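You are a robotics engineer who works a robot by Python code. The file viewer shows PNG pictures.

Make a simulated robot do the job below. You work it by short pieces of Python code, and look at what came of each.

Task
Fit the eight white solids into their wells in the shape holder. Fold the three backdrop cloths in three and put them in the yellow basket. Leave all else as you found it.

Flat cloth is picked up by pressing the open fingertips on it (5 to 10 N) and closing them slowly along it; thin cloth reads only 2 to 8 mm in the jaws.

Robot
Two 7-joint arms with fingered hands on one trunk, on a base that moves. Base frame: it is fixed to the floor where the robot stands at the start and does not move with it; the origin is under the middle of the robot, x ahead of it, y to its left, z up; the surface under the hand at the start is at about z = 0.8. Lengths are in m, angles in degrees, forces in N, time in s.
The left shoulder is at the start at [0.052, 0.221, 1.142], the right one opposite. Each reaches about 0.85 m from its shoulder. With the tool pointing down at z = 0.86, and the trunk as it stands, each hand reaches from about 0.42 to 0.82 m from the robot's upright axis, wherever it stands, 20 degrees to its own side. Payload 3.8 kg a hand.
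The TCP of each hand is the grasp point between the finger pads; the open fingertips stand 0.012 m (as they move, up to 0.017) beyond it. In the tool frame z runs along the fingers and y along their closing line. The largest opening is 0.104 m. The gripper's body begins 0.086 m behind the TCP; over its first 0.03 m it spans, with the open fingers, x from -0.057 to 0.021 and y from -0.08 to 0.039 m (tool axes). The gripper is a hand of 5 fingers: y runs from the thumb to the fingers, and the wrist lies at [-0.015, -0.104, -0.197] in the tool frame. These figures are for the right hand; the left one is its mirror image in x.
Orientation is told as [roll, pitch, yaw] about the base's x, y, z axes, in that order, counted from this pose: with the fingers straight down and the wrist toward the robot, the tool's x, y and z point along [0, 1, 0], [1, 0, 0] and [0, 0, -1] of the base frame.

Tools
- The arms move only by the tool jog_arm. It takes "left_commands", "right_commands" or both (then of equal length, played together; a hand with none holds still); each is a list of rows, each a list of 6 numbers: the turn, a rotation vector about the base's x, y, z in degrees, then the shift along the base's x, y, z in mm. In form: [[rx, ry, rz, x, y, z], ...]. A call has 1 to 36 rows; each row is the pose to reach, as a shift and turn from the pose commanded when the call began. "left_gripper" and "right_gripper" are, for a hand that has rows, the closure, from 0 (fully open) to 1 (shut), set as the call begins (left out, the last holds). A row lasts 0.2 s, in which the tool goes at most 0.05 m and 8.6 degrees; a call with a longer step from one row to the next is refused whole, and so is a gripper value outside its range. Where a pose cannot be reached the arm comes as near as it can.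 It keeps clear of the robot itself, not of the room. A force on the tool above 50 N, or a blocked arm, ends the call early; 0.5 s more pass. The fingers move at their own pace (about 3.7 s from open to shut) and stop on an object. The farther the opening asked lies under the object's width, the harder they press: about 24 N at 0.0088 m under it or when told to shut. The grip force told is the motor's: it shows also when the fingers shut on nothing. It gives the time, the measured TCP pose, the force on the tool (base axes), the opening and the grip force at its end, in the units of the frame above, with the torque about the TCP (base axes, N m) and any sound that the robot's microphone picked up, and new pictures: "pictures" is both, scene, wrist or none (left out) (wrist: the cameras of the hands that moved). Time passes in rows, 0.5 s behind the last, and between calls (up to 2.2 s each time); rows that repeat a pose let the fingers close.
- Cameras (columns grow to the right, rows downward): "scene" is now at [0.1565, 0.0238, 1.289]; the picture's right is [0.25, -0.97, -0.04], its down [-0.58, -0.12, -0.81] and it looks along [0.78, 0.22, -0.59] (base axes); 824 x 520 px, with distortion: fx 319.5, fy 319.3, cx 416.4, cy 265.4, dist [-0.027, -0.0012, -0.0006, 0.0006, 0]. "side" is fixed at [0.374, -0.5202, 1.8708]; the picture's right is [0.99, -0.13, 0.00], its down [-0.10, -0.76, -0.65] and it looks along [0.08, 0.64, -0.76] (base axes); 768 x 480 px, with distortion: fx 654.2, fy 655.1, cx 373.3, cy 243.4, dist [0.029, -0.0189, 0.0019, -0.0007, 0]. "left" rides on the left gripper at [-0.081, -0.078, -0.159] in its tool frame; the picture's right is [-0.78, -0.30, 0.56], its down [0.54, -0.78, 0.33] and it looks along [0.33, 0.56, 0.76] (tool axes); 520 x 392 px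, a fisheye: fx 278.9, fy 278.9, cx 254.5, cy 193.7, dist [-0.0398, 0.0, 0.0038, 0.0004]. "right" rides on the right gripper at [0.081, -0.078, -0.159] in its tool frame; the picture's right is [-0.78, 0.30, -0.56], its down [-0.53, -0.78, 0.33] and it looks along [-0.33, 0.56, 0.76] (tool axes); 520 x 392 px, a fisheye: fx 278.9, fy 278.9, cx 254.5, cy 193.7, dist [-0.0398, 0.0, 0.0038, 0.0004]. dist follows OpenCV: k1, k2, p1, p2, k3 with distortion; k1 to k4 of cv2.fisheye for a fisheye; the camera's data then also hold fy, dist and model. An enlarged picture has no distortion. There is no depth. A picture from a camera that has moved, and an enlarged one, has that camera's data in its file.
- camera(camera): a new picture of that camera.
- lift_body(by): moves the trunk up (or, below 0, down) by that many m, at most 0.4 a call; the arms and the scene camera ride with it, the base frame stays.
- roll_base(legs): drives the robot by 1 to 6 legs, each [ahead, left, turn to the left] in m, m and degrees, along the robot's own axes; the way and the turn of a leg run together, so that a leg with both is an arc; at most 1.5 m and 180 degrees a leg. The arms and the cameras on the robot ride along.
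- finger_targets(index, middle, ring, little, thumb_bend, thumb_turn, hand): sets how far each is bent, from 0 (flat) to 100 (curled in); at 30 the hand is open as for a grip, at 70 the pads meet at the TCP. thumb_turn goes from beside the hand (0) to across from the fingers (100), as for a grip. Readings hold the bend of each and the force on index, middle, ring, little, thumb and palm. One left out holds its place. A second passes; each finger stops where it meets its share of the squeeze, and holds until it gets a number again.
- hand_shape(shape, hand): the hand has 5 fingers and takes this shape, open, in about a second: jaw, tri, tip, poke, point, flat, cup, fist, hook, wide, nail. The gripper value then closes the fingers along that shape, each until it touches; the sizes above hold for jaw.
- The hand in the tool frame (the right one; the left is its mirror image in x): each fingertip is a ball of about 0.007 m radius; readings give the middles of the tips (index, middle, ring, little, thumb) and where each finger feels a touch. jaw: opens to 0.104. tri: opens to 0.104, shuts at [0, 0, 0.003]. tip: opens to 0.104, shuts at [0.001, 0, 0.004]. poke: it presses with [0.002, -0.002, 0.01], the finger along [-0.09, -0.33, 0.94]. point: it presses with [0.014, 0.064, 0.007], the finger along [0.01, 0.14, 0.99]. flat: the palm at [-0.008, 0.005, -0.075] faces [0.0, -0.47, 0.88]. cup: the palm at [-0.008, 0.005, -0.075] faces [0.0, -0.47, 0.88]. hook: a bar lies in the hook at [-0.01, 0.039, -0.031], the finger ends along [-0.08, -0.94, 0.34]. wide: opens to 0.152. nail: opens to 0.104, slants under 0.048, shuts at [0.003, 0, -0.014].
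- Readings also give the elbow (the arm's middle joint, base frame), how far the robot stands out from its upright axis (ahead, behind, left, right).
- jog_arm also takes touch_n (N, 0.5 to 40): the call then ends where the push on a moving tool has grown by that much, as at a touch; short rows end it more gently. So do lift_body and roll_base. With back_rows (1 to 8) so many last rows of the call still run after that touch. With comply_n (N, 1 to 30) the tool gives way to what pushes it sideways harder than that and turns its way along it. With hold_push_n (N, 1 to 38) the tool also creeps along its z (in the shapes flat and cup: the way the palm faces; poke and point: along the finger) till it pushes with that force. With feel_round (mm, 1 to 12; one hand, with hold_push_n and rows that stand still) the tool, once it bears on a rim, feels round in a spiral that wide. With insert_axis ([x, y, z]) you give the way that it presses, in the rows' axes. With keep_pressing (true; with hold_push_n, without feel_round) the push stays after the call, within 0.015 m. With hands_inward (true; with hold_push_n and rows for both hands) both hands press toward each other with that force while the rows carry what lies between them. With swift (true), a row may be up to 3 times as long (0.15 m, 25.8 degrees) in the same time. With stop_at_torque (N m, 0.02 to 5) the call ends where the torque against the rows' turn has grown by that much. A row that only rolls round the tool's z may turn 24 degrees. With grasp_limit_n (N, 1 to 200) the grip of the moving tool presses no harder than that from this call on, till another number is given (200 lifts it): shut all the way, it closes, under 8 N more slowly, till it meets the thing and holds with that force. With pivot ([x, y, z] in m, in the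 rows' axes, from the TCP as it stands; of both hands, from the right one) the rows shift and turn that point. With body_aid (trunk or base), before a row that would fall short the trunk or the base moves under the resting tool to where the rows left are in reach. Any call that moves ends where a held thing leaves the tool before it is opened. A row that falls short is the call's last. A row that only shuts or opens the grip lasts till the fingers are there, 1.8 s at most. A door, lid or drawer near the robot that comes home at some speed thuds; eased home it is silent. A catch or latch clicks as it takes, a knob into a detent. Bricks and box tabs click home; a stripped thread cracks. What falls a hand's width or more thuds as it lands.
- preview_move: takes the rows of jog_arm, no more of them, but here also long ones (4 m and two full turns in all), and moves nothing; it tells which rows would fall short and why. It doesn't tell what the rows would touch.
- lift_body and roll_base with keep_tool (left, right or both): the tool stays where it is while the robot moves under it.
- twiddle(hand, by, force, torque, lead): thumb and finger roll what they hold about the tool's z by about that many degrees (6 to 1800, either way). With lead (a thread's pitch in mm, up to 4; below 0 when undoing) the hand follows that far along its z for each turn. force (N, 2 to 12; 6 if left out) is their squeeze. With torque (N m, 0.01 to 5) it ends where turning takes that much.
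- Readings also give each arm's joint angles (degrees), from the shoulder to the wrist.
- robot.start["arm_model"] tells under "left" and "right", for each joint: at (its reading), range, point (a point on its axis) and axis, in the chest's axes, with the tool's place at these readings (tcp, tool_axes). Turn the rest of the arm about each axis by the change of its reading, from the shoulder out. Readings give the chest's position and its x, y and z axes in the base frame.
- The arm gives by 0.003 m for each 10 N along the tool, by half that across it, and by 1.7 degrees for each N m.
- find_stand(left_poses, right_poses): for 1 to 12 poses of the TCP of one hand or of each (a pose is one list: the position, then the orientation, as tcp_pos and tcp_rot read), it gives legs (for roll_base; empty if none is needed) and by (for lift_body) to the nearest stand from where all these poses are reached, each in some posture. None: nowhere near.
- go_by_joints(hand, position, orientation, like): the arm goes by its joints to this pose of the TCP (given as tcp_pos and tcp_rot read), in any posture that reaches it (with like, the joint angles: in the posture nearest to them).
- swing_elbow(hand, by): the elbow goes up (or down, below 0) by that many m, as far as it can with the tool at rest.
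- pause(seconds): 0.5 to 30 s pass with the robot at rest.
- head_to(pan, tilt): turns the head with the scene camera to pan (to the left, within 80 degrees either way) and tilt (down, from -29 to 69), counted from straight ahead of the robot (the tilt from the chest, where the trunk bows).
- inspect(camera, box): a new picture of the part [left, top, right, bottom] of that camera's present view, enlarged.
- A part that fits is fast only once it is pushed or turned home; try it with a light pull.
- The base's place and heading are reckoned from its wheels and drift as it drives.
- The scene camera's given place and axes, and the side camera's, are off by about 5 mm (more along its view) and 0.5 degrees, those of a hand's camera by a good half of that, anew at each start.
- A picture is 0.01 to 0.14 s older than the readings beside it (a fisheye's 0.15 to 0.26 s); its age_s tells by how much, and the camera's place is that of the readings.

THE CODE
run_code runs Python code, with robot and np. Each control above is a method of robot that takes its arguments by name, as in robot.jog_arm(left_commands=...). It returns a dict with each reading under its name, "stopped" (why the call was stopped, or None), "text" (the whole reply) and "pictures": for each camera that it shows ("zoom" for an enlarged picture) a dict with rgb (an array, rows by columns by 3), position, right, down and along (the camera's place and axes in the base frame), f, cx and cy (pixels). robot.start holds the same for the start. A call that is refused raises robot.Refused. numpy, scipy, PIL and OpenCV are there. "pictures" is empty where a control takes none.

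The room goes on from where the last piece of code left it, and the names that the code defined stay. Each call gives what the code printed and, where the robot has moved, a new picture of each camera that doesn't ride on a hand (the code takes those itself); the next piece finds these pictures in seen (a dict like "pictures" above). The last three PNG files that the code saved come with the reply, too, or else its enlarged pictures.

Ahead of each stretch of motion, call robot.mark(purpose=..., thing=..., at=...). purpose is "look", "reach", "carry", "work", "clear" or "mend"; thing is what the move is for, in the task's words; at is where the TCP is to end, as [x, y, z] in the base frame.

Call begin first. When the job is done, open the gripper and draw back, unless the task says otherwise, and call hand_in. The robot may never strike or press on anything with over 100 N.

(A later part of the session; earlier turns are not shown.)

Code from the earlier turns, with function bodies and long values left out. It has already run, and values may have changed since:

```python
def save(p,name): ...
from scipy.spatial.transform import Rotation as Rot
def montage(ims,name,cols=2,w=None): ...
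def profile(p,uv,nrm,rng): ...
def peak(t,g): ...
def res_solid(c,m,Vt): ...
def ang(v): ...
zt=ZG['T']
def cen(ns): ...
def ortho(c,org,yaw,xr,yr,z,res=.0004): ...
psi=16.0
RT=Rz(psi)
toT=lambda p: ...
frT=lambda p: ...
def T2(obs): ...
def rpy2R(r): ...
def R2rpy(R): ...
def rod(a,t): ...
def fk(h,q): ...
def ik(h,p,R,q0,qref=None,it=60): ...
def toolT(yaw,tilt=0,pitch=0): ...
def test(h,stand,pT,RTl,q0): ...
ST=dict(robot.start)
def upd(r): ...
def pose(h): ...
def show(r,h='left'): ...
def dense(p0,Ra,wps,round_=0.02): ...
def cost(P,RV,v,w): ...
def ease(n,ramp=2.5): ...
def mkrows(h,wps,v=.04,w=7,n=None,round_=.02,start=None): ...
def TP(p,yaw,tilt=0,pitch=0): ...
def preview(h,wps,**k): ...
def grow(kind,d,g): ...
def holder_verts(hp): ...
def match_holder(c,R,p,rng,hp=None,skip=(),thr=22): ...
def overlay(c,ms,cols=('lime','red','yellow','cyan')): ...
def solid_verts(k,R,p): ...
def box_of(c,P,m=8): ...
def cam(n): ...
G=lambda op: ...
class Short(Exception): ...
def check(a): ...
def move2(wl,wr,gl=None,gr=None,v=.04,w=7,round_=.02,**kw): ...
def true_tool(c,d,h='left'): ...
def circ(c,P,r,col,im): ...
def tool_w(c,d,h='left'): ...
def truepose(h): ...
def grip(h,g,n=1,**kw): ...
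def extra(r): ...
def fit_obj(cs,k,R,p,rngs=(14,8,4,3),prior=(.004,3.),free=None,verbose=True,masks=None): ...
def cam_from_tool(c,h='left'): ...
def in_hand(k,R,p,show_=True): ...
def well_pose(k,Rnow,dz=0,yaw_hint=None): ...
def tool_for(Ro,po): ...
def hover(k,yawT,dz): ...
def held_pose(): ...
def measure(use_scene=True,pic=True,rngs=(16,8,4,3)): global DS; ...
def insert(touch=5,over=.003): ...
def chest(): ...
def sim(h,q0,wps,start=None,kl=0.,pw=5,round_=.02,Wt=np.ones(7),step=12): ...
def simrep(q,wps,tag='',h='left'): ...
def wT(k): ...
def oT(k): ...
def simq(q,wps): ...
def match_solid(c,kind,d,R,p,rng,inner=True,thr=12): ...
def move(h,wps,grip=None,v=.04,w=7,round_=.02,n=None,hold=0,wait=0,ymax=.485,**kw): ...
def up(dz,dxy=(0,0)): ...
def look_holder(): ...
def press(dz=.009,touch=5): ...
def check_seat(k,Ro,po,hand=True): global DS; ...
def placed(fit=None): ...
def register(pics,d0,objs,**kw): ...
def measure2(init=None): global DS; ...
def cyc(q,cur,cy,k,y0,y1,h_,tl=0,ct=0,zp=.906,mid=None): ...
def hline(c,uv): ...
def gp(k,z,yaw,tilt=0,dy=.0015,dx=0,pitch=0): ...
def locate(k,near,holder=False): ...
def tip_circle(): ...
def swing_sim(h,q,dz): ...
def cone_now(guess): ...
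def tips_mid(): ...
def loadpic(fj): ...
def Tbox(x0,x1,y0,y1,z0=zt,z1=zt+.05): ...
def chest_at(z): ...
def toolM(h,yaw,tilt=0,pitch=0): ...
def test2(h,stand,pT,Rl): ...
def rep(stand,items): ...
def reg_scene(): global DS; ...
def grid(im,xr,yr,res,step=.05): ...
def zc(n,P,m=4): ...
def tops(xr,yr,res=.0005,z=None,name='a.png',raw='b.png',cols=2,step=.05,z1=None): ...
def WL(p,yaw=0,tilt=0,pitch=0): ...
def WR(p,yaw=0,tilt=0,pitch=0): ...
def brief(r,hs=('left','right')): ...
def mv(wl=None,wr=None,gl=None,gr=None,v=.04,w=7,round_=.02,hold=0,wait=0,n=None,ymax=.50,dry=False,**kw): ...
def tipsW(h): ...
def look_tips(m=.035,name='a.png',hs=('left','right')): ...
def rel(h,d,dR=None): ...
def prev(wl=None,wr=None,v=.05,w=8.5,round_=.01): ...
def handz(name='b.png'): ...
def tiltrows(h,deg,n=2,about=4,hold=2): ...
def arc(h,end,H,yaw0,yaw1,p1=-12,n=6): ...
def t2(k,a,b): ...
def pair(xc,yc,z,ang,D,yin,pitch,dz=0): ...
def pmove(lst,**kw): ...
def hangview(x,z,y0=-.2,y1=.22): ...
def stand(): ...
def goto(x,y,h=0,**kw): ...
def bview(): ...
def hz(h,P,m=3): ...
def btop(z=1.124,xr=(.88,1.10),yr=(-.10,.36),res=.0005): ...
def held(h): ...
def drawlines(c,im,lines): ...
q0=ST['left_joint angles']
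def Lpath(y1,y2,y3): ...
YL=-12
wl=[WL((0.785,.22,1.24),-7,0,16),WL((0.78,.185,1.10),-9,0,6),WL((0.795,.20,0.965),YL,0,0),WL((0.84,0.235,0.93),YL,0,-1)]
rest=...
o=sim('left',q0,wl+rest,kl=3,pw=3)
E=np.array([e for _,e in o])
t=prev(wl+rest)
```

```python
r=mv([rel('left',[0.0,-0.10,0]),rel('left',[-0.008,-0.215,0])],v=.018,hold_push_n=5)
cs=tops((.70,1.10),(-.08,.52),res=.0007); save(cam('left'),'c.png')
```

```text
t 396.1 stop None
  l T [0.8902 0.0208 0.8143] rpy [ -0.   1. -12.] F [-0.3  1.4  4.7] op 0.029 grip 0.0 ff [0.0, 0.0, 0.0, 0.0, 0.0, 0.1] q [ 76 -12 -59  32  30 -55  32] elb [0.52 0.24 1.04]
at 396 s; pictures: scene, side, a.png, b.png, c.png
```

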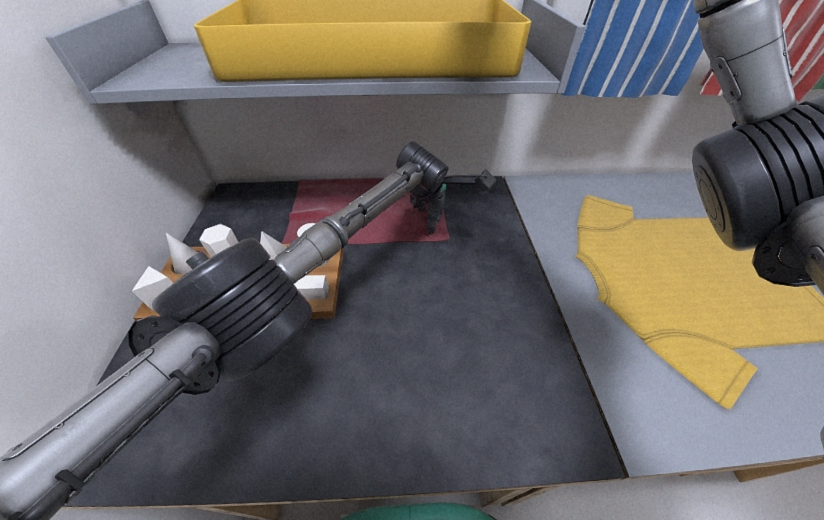

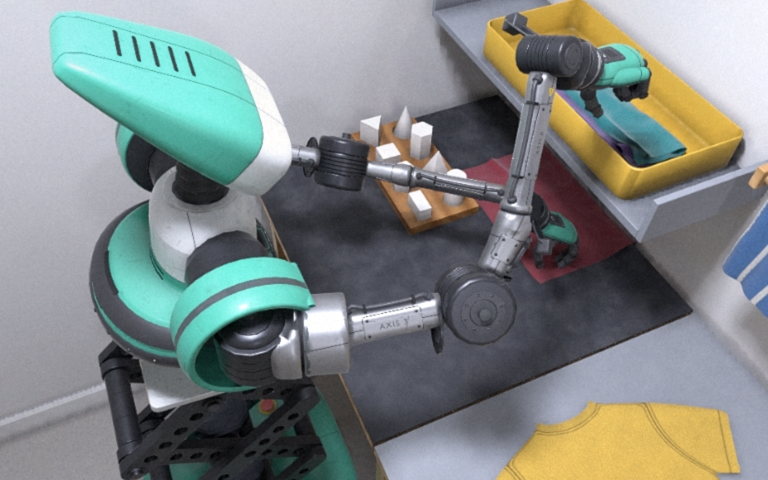

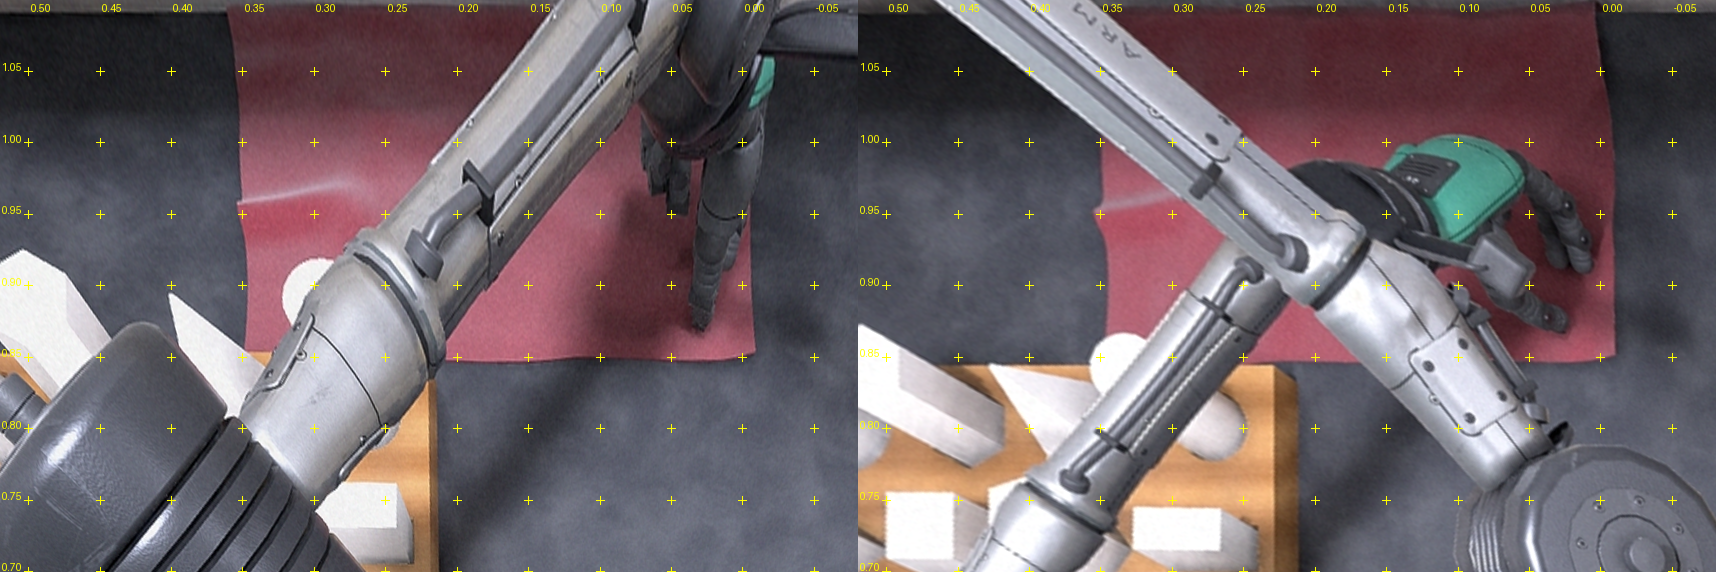

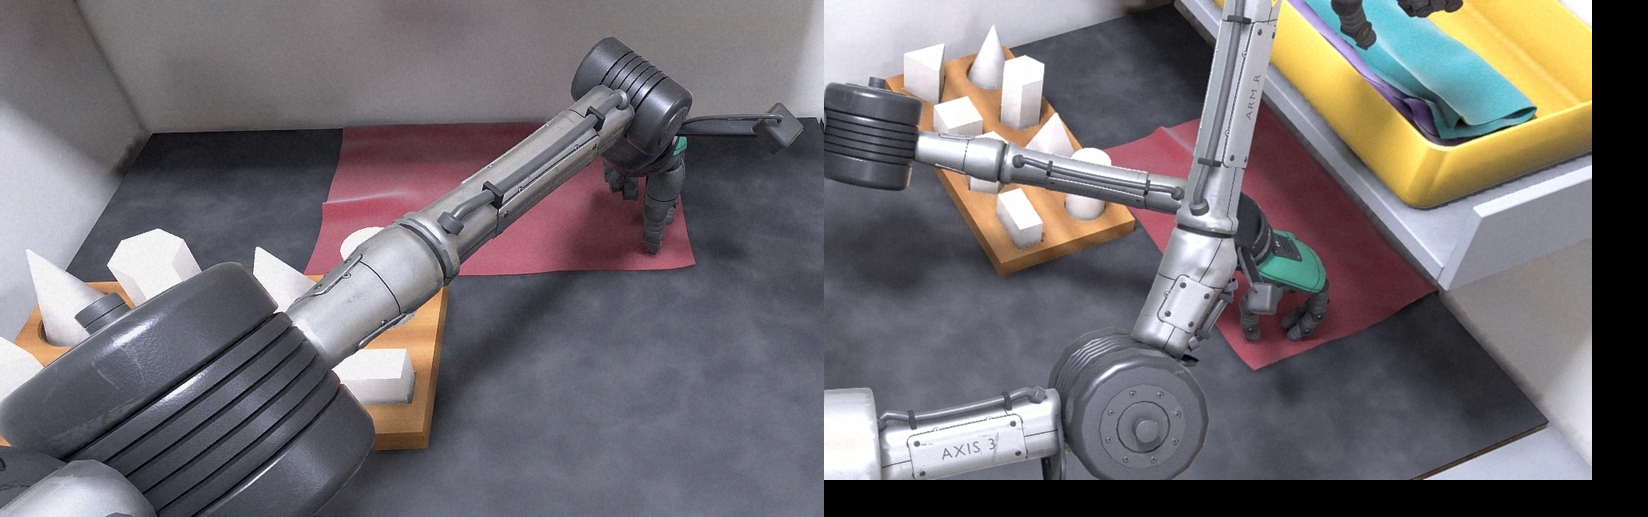

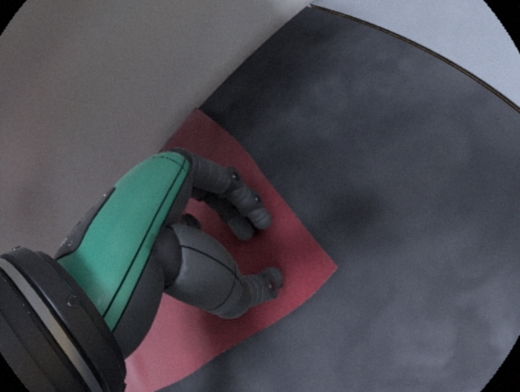

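```python
c1=hz('left',Tbox(1.04,1.12,-.04,.06,.78,.82)); c2=zc('side',Tbox(1.04,1.12,-.06,.06,.78,.82)); c3=zc('scene',Tbox(1.04,1.12,.28,.42,.78,.82)); c4=hz('right',Tbox(.85,1.10,-.05,.37,.80,.82))
montage([c2['rgb'],c3['rgb'],c1['rgb'],c4['rgb']],'a.png',2)
```

```text
at 396 s; pictures: a.png
```

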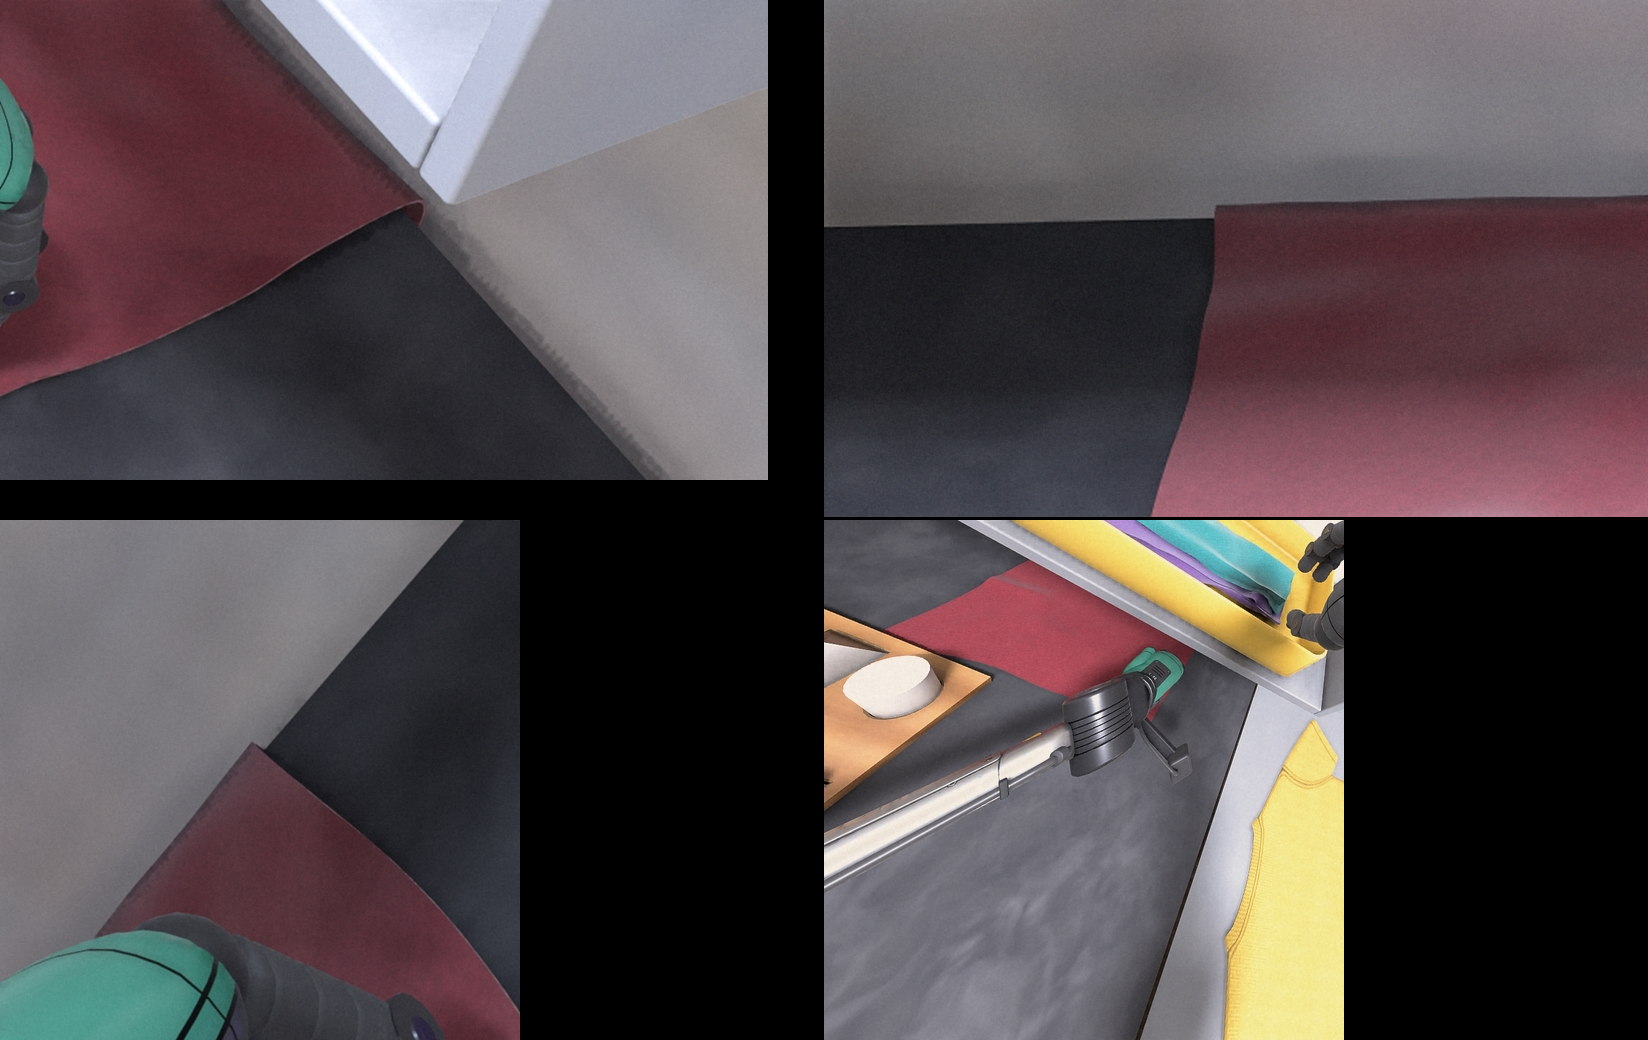

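```python
th=np.array(ST['left_fingertips'][4]); p,R=truepose('left'); tT=toT(p+R@th); print(tT)
def WLth(tT,yaw,pitch):
    R=RT@toolM('left',yaw,0,pitch); return (frT(tT)-R@th,R)
for xe,pit in ((0.80,8),(0.81,10),(0.82,12),(0.83,14)):
    wl=[WLth([(0.868+xe)/2+.012,-0.055,tT[2]],-21,pit/2),WLth([xe,-0.135,tT[2]],-30,pit)]
    t=prev(wl); o=sim('left',ST['left_joint angles'],wl,kl=3,pw=3)
    print(xe,pit,toT(wl[-1][0]).round(3),t[:200].split('\n')[0],o[-1][0].round(0),o[-1][1].round(2))
```

```text
[0.8687 0.0254 0.8114]
0.8 8 [ 0.818 -0.146  0.818] left hand would fall short: row 7 (row 7: joint 2 at its end (1 is at the shoulder); short by 0.004 m and 0.0 degrees; the last pose is in reach with the trunk moved by -0.1 m; with body_aid the robot [ 73. -25. -67.  30.  28. -45.  31.] [0.49 0.17 1.04]
0.81 10 [ 0.828 -0.146  0.818] left hand would fall short: row 6 (row 6: joint 2 at its end (1 is at the shoulder); short by 0.011 m and 1.0 degrees; the last pose is in reach with the trunk moved by -0.1 m; with body_aid the robot [ 73. -26. -66.  27.  27. -41.  31.] [0.49 0.17 1.04]
0.82 12 [ 0.838 -0.146  0.819] left hand would fall short: row 5, 6 (row 5: joint 2 at its end (1 is at the shoulder); short by 0.01 m and 1.0 degrees; the last pose is in reach with the trunk moved by -0.1 m; with body_aid the rob [ 74. -27. -66.  24.  27. -38.  30.] [0.49 0.16 1.05]
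0.83 14 [ 0.848 -0.145  0.82 ] left hand would fall short: row 5, 6 (row 5: joint 2 at its end (1 is at the shoulder); short by 0.02 m and 2.0 degrees; the last pose is in reach with the trunk moved by -0.1 m; with body_aid the rob [ 75. -29. -65.  18.  27. -33.  29.] [0.48 0.15 1.06]
at 396 s; pictures: scene, side
```

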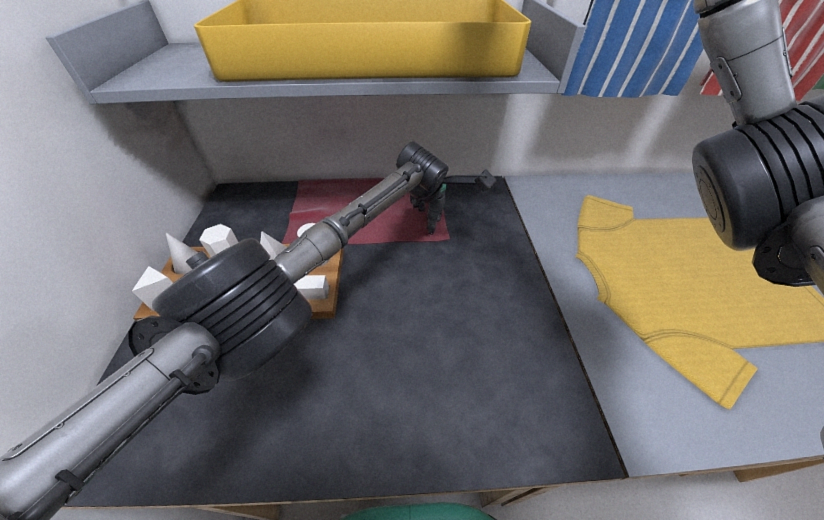

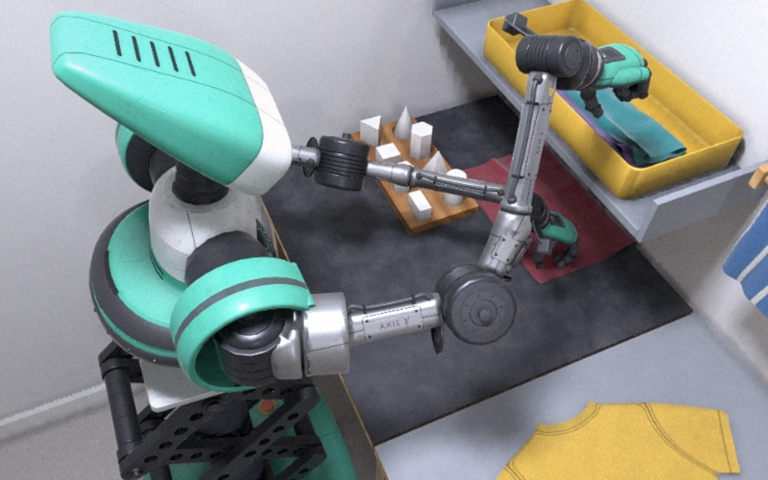

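```python
for xe,ye,yaw,pit in ((0.80,-.13,-40,10),(0.80,-.13,-45,14),(0.79,-.13,-36,8),(0.79,-.13,-45,10),(0.78,-.13,-35,5),(0.77,-.13,-30,0),(0.81,-.125,-42,14),(0.80,-.125,-35,10)):
    wl=[WLth([(0.868+xe)/2+.006,-0.053,tT[2]],(yaw-12)/2,pit/2),WLth([xe,ye,tT[2]],yaw,pit)]
    t=prev(wl,v=.02,w=4); o=sim('left',ST['left_joint angles'],wl,kl=3,pw=3)
    print(xe,ye,yaw,pit,t[:130].split('\n')[0],o[-1][0].round(0),o[-1][1].round(2))
```

```text
0.8 -0.13 -40 10 every row is in reach [ 71. -20. -66.  37.  36. -42.  17.] [0.5  0.2  1.03]
0.8 -0.13 -45 14 every row is in reach [ 69. -16. -67.  43.  39. -38.  12.] [0.5  0.22 1.02]
0.79 -0.13 -36 8 every row is in reach [ 71. -20. -67.  39.  32. -46.  25.] [0.5  0.2  1.03]
0.79 -0.13 -45 10 every row is in reach [ 70. -17. -66.  41.  40. -42.  11.] [0.5  0.21 1.02]
0.78 -0.13 -35 5 every row is in reach [ 71. -21. -67.  39.  33. -50.  26.] [0.5  0.19 1.03]
0.77 -0.13 -30 0 every row is in reach [ 74. -25. -67.  32.  33. -54.  29.] [0.49 0.17 1.04]
0.81 -0.125 -42 14 every row is in reach [ 70. -17. -66.  40.  37. -37.  15.] [0.5  0.21 1.02]
0.8 -0.125 -35 10 every row is in reach [ 71. -19. -67.  40.  30. -44.  27.] [0.5  0.2  1.02]
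at 396 s; pictures: scene, side
```

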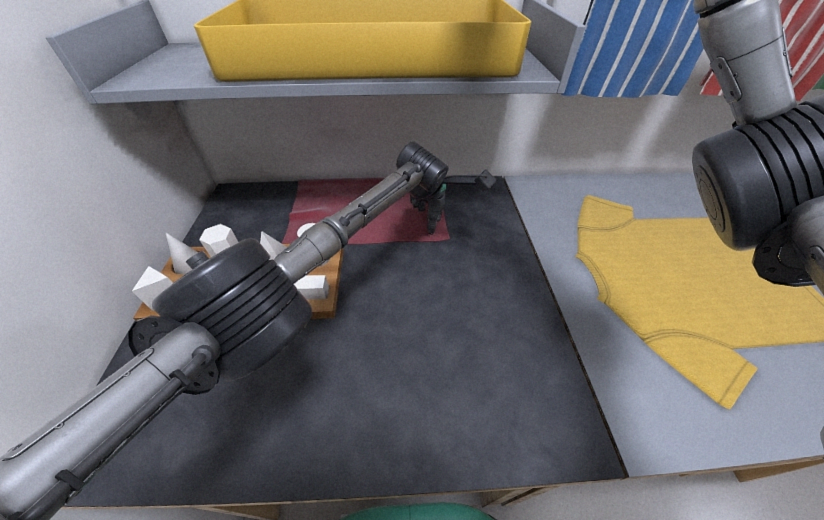

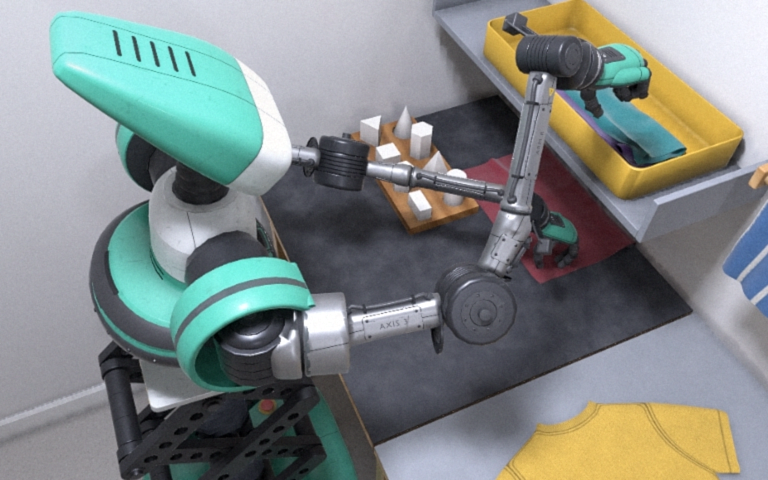

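```python
wl=[WLth([0.842,-0.053,tT[2]],-27,5),WLth([0.80,-0.13,tT[2]],-42,10)]
robot.mark(purpose='carry',thing='red backdrop cloth, slid out from behind the shape holder',at=wl[-1][0].tolist())
r=mv(wl,v=.015,w=3.5,hold_push_n=5)
cs=tops((.70,1.10),(-.22,.36),res=.0007); save(cam('left'),'c.png')
```

```text
t 399.6 stop None
  l T [ 0.8148 -0.1434  0.8188] rpy [  0. -10. -42.] F [0.3 1.5 5.9] op 0.0285 grip 0.0 ff [0.0, 0.0, 0.0, 0.1, 0.0, 0.1] q [ 70 -22 -60  34  35 -42  10] elb [0.5  0.19 1.03]
at 400 s; pictures: scene, side, a.png, b.png, c.png
```

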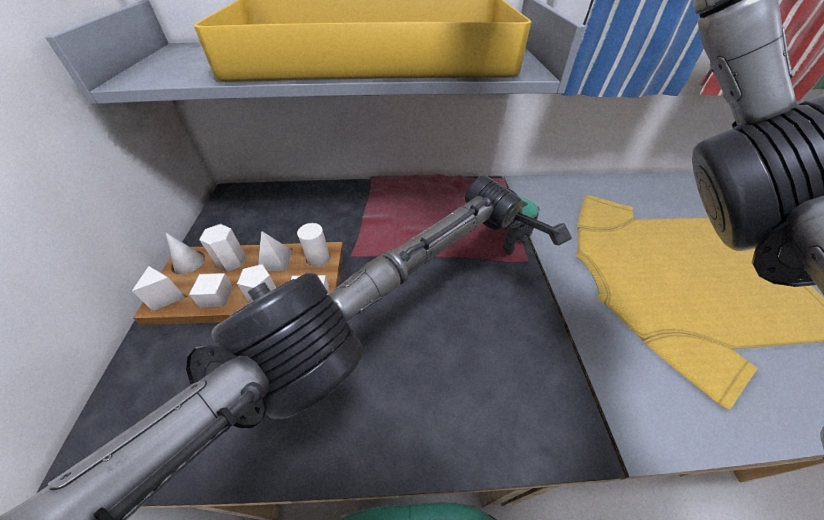

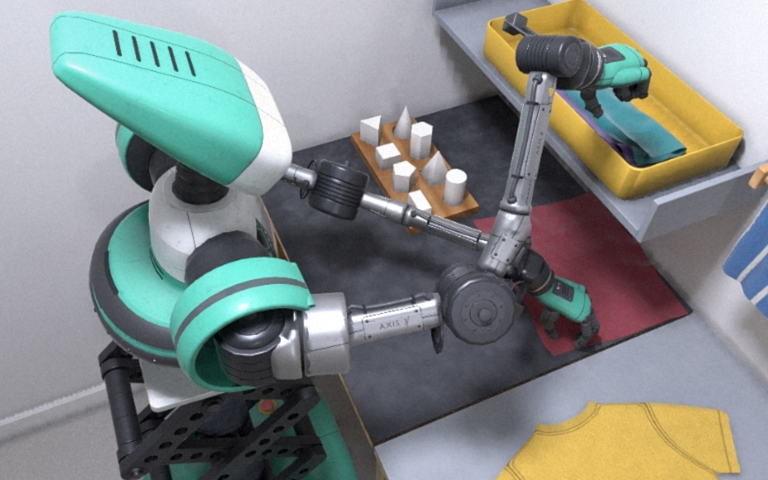

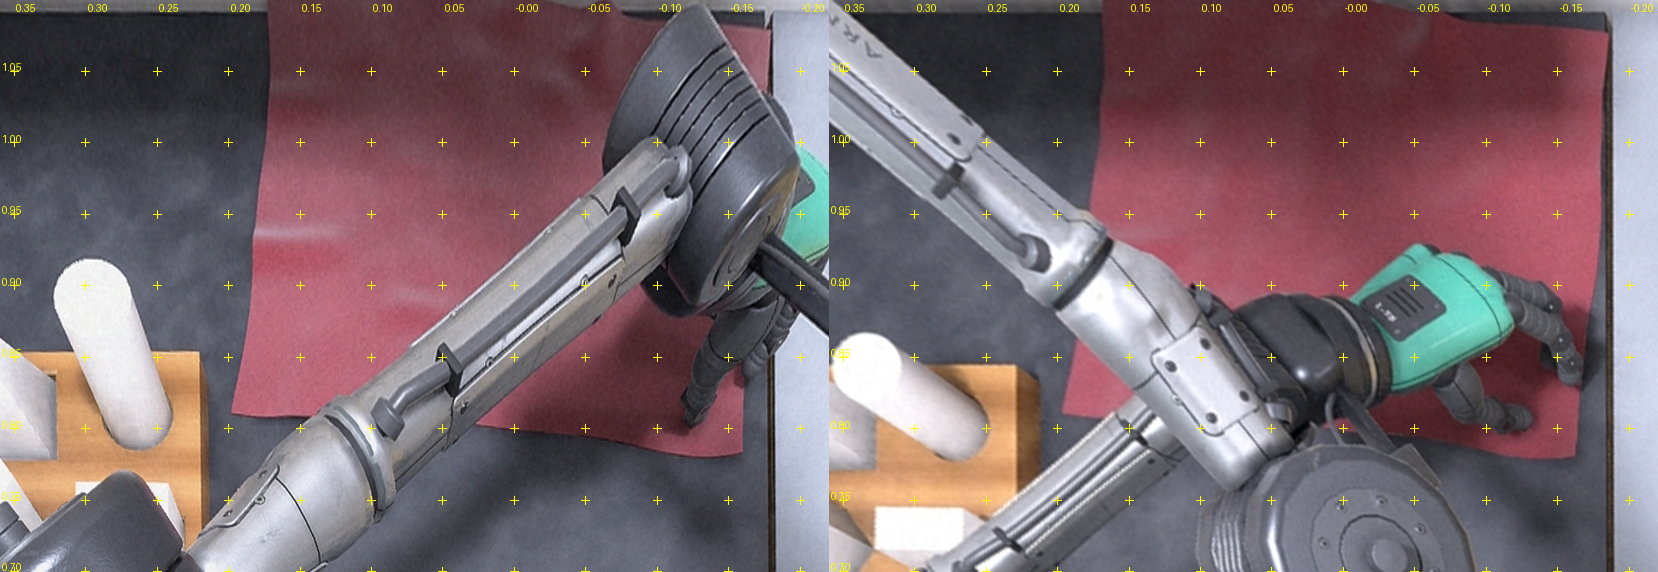

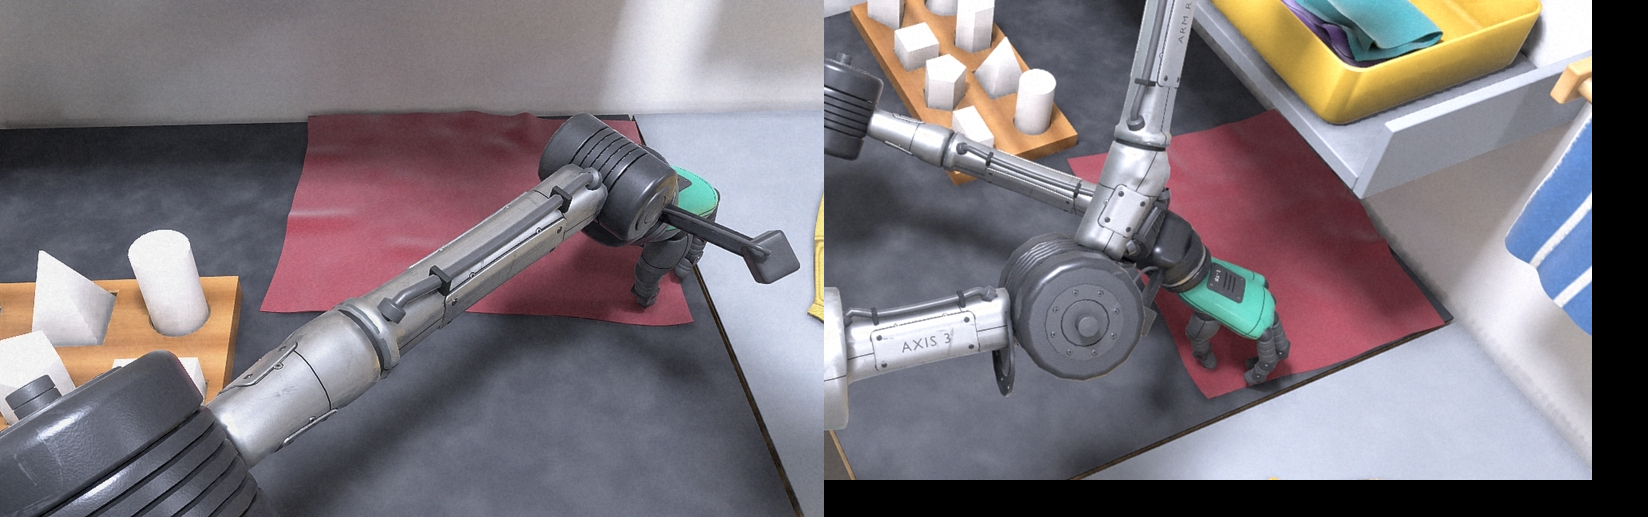

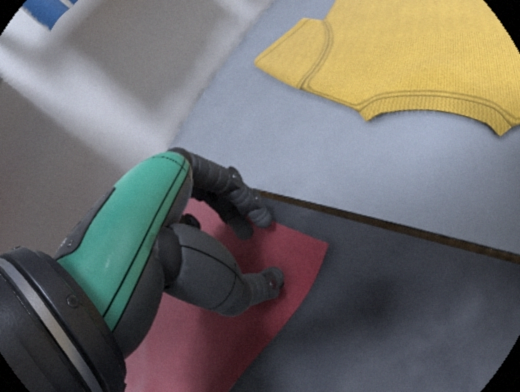

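```python
th=np.array(ST['left_fingertips'][4]); p,R=truepose('left'); tT=toT(p+R@th); print(tT)
wl=[WLth([0.775,-0.152,tT[2]],-52,11)]
print(prev(wl,v=.012,w=3)[:150])
r=mv(wl,v=.012,w=3.5,hold_push_n=5)
cs=tops((.70,1.10),(-.22,.30),res=.0006)
```

```text
[ 0.7991 -0.1291  0.8121]
every row is in reach
left fingertips at the last pose, as now bent (base frame): [[0.819, 0.033, 0.818], [0.83, 0.048, 0.818], [0.807, 0.084, 0.87], 
t 401.3 stop None
  l T [ 0.7881 -0.1684  0.8198] rpy [ -0. -11. -52.] F [0.9 1.2 4.2] op 0.029 grip 0.0 ff [0.0, 0.0, 0.1, 0.0, 0.0, 0.0] q [ 68 -22 -59  38  41 -41  -2] elb [0.49 0.19 1.02]
at 401 s; pictures: scene, side, a.png, b.png
```

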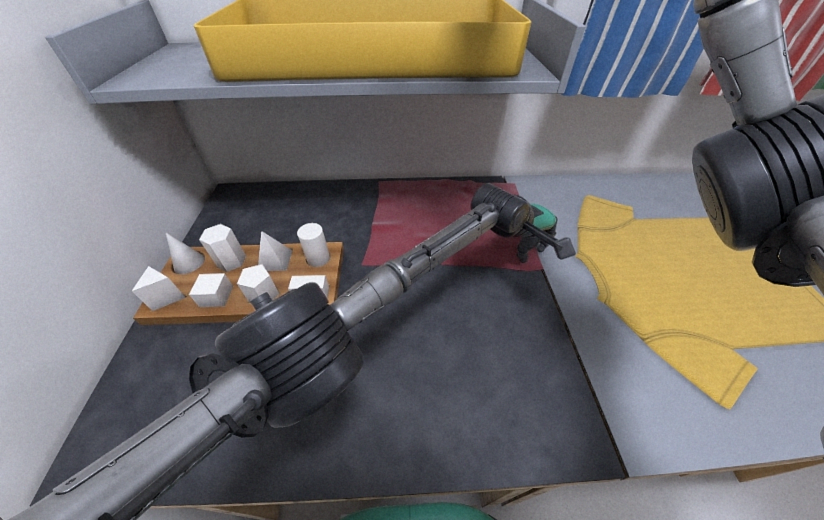

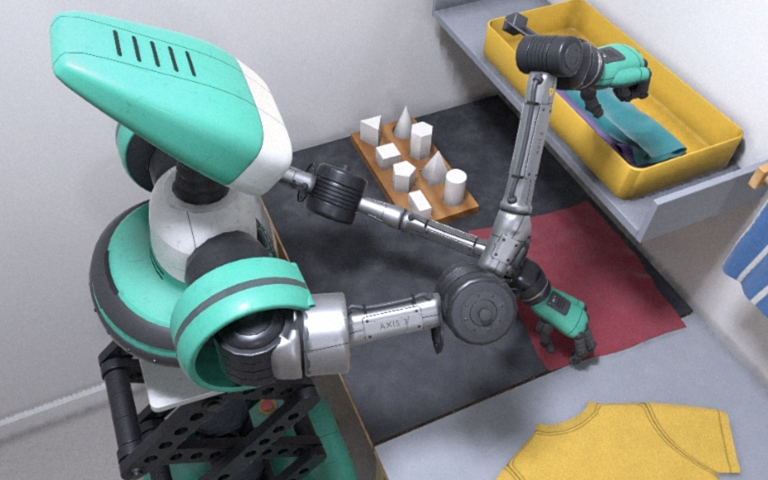

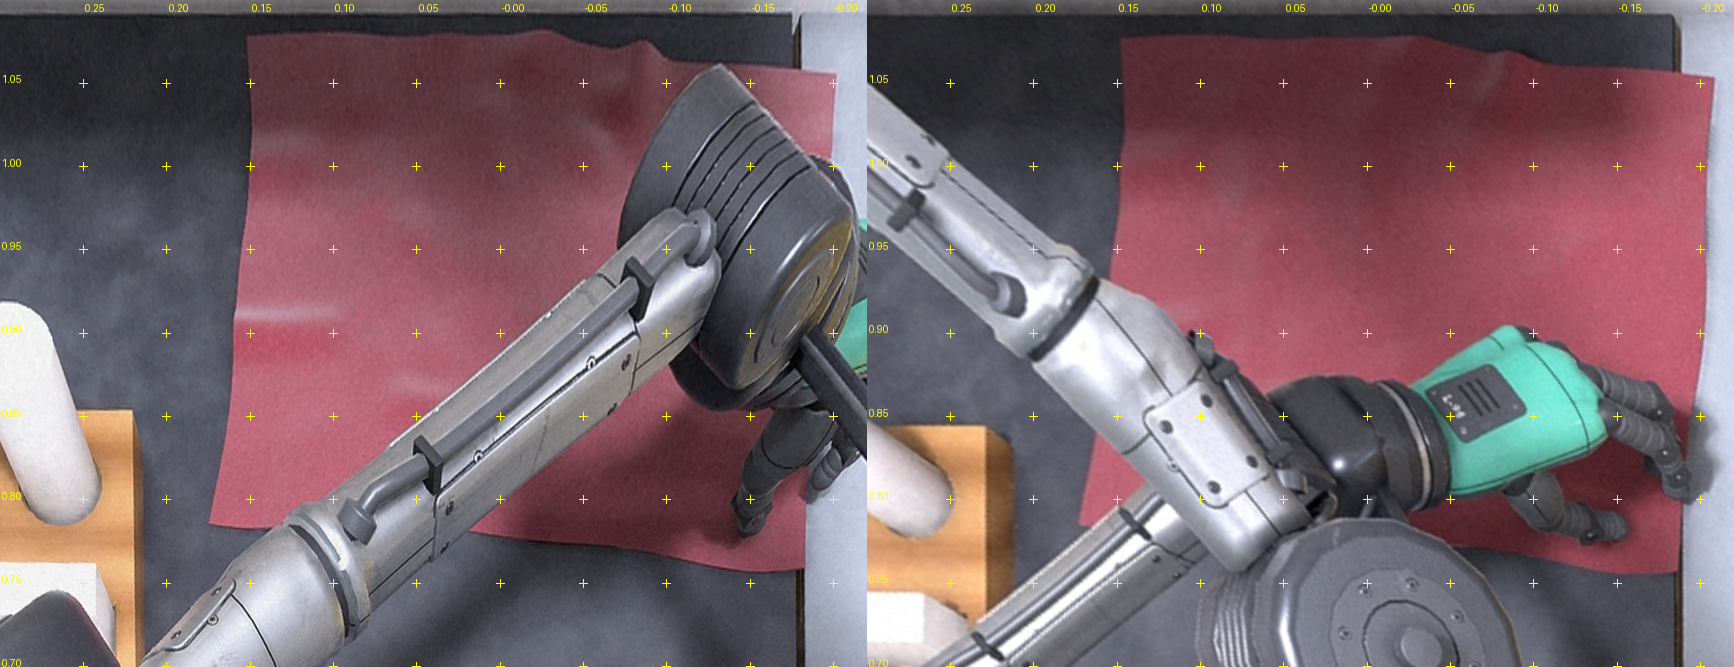

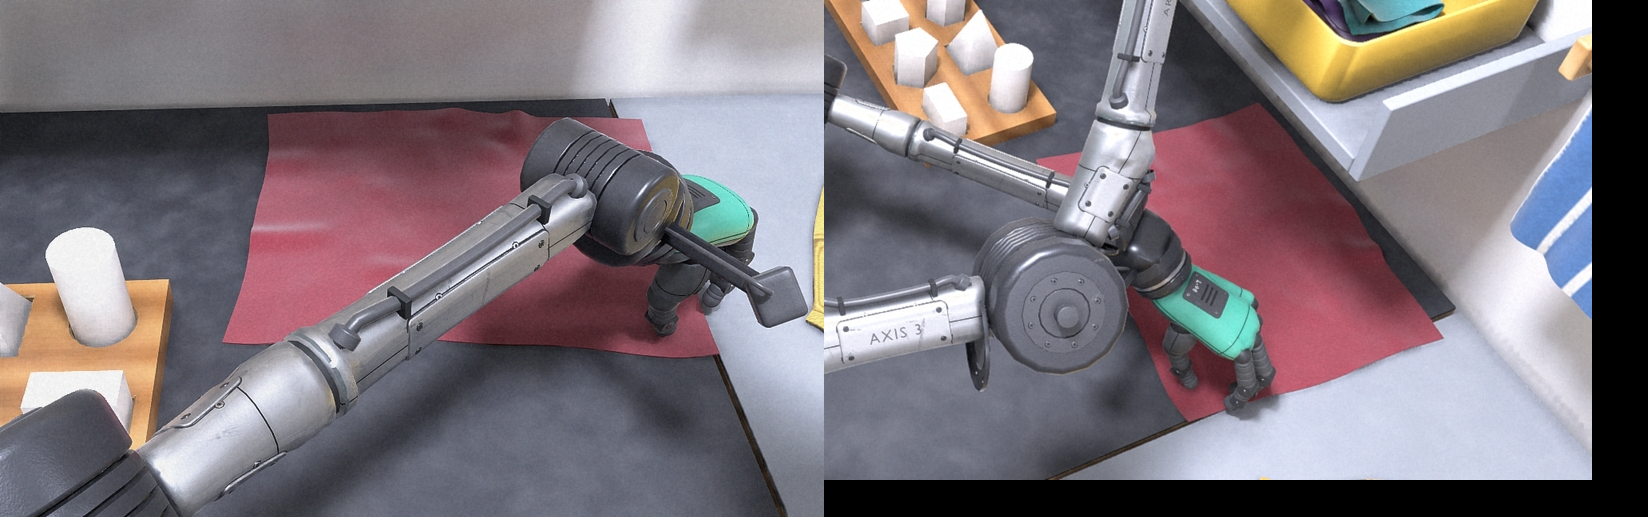

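```python
FLp=[0.794,0.145]; FRp=[0.768,-0.155]
wl=[WL((0.785,-0.16,0.855),-48,0,9),WL((0.785,0.05,0.885),-18,0,2),WL((*FLp,0.865),-6,0,-1),WL((*FLp,zt+.0165),-6,0,-1)]
wr=[WR((0.78,-0.05,1.245),-6,0,16),WR((0.765,-0.13,1.08),-5,0,6),WR((*FRp,0.90),-3,0,.5),WR((*FRp,zt+.018),-3,0,.5)]
def rowsposes(h,rows):
    p,R=truepose(h); return [(p+np.array(r_[3:])/1000,Rot.from_rotvec(np.radians(r_[:3])).as_matrix()@R) for r_ in rows]
def keypts(h,p,R):
    s=1 if h=='right' else -1
    K=np.array([[0,0,0],[0,-.03,-.03],[0,.04,-.05],[-.015*s,-.03,-.09],[-.015*s,-.07,-.15],[-.015*s,-.104,-.197],[.081*s,-.078,-.159]]); return p+K@R.T
rl=mkrows('left',wl,.035,7,None,.025,start=truepose('left')); rr=mkrows('right',wr,.035,6,None,.03,start=truepose('right'))
print(len(rl),len(rr))
n=len(rr)+1; rr=[rr[0]]*0+[[0]*6]+rr; rl=rl+[rl[-1]]*(n-len(rl))
for a,b in zip(rowsposes('left',rl),rowsposes('right',rr)):
    A=keypts('left',*a);B=keypts('right',*b); print(toT(a[0]).round(2),toT(b[0]).round(2),np.linalg.norm(A[:,None]-B[None],axis=2).min().round(3))
print(robot.preview_move(left_commands=rl,right_commands=rr)['text'][:200])
o=sim('left',ST['left_joint angles'],wl,kl=3,pw=3); print(max(e[1] for _,e in o))
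```

```text
14 18
[ 0.79 -0.17  0.83] [ 0.87 -0.01  1.26] 0.299
[ 0.79 -0.16  0.84] [ 0.86 -0.01  1.26] 0.28
[ 0.79 -0.13  0.86] [ 0.84 -0.02  1.25] 0.254
[ 0.79 -0.1   0.86] [ 0.81 -0.03  1.25] 0.235
[ 0.78 -0.07  0.87] [ 0.79 -0.05  1.23] 0.216
[ 0.79 -0.04  0.87] [ 0.78 -0.07  1.21] 0.202
[ 0.79 -0.    0.88] [ 0.77 -0.08  1.18] 0.184
[0.79 0.03 0.88] [ 0.77 -0.1   1.15] 0.166
[0.79 0.06 0.88] [ 0.77 -0.11  1.12] 0.165
[0.79 0.09 0.88] [ 0.77 -0.13  1.08] 0.179
[0.79 0.12 0.87] [ 0.77 -0.13  1.05] 0.2
[0.79 0.14 0.84] [ 0.77 -0.14  1.02] 0.216
[0.79 0.14 0.82] [ 0.77 -0.14  0.98] 0.211
[0.79 0.15 0.82] [ 0.77 -0.15  0.95] 0.195
[0.79 0.15 0.82] [ 0.77 -0.15  0.92] 0.178
[0.79 0.15 0.82] [ 0.77 -0.15  0.88] 0.164
[0.79 0.15 0.82] [ 0.77 -0.15  0.85] 0.155
[0.79 0.15 0.82] [ 0.77 -0.15  0.83] 0.153
[0.79 0.15 0.82] [ 0.77 -0.15  0.82] 0.153
every row is in reach
left fingertips at the last pose, as now bent (base frame): [[0.748, 0.351, 0.813], [0.745, 0.368, 0.813], [0.716, 0.38, 0.872], [0.713, 0.39, 0.879], [0.705, 0.352, 0.814]]
righ
0.4215065382249656
at 401 s; pictures: scene, side
```

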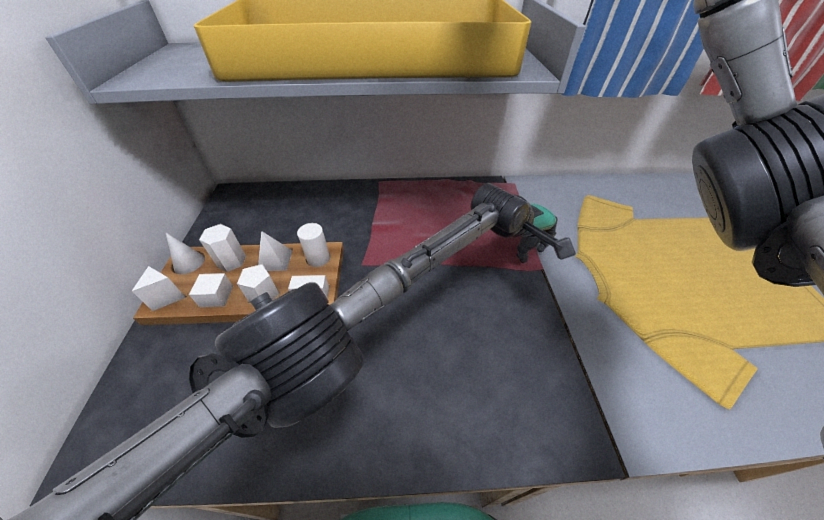

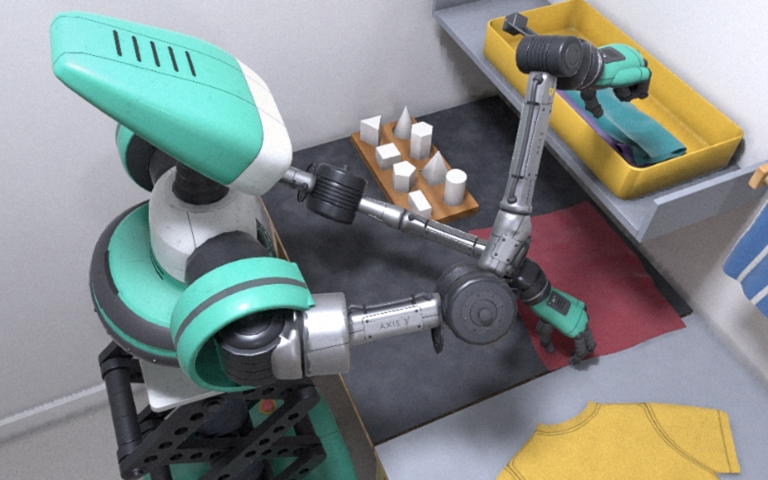

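```python
rl=mkrows('left',wl,.035,7,17,.025,start=truepose('left')); rl=rl+[rl[-1]]*(len(rr)-len(rl))
robot.mark(purpose='reach',thing='red backdrop cloth, both near corners',at=frT([*FLp,zt+.0165]).tolist())
r=upd(robot.jog_arm(left_commands=rl,right_commands=rr,right_gripper=G(.028))); brief(r)
for h in ('left','right'): print(h,np.array([toT(t) for t in tipsW(h)]).round(4))
look_tips(.035); montage([cam('left')['rgb'],cam('right')['rgb']],'b.png')
```

```text
t 405.6 stop None
  l T [0.7943 0.1447 0.816 ] rpy [ 0.  1. -6.] F [-0.2  0.1  0.6] op 0.0294 grip 0.0 ff [0.1, 0.1, 0.0, 0.1, 0.1, 0.0] q [ 70  28 -74  90  35 -70  57] elb [0.5  0.43 1.02]
  r T [ 0.7688 -0.1546  0.8192] rpy [ 0. -1.  3.] F [ 0.  -0.2  0.4] op 0.029 grip 0.0 ff [0.0, 0.0, 0.0, 0.0, 0.0, 0.0] q [ 32  46 -27 105  35 -70  29] elb [ 0.37 -0.32  0.96]
left [[0.8144 0.1343 0.8116]
 [0.8157 0.1517 0.8116]
 [0.7724 0.1471 0.8132]]
right [[ 0.79   -0.1455  0.8151]
 [ 0.7909 -0.1618  0.8153]
 [ 0.747  -0.1559  0.8159]]
at 406 s; pictures: scene, side, a.png, b.png
```

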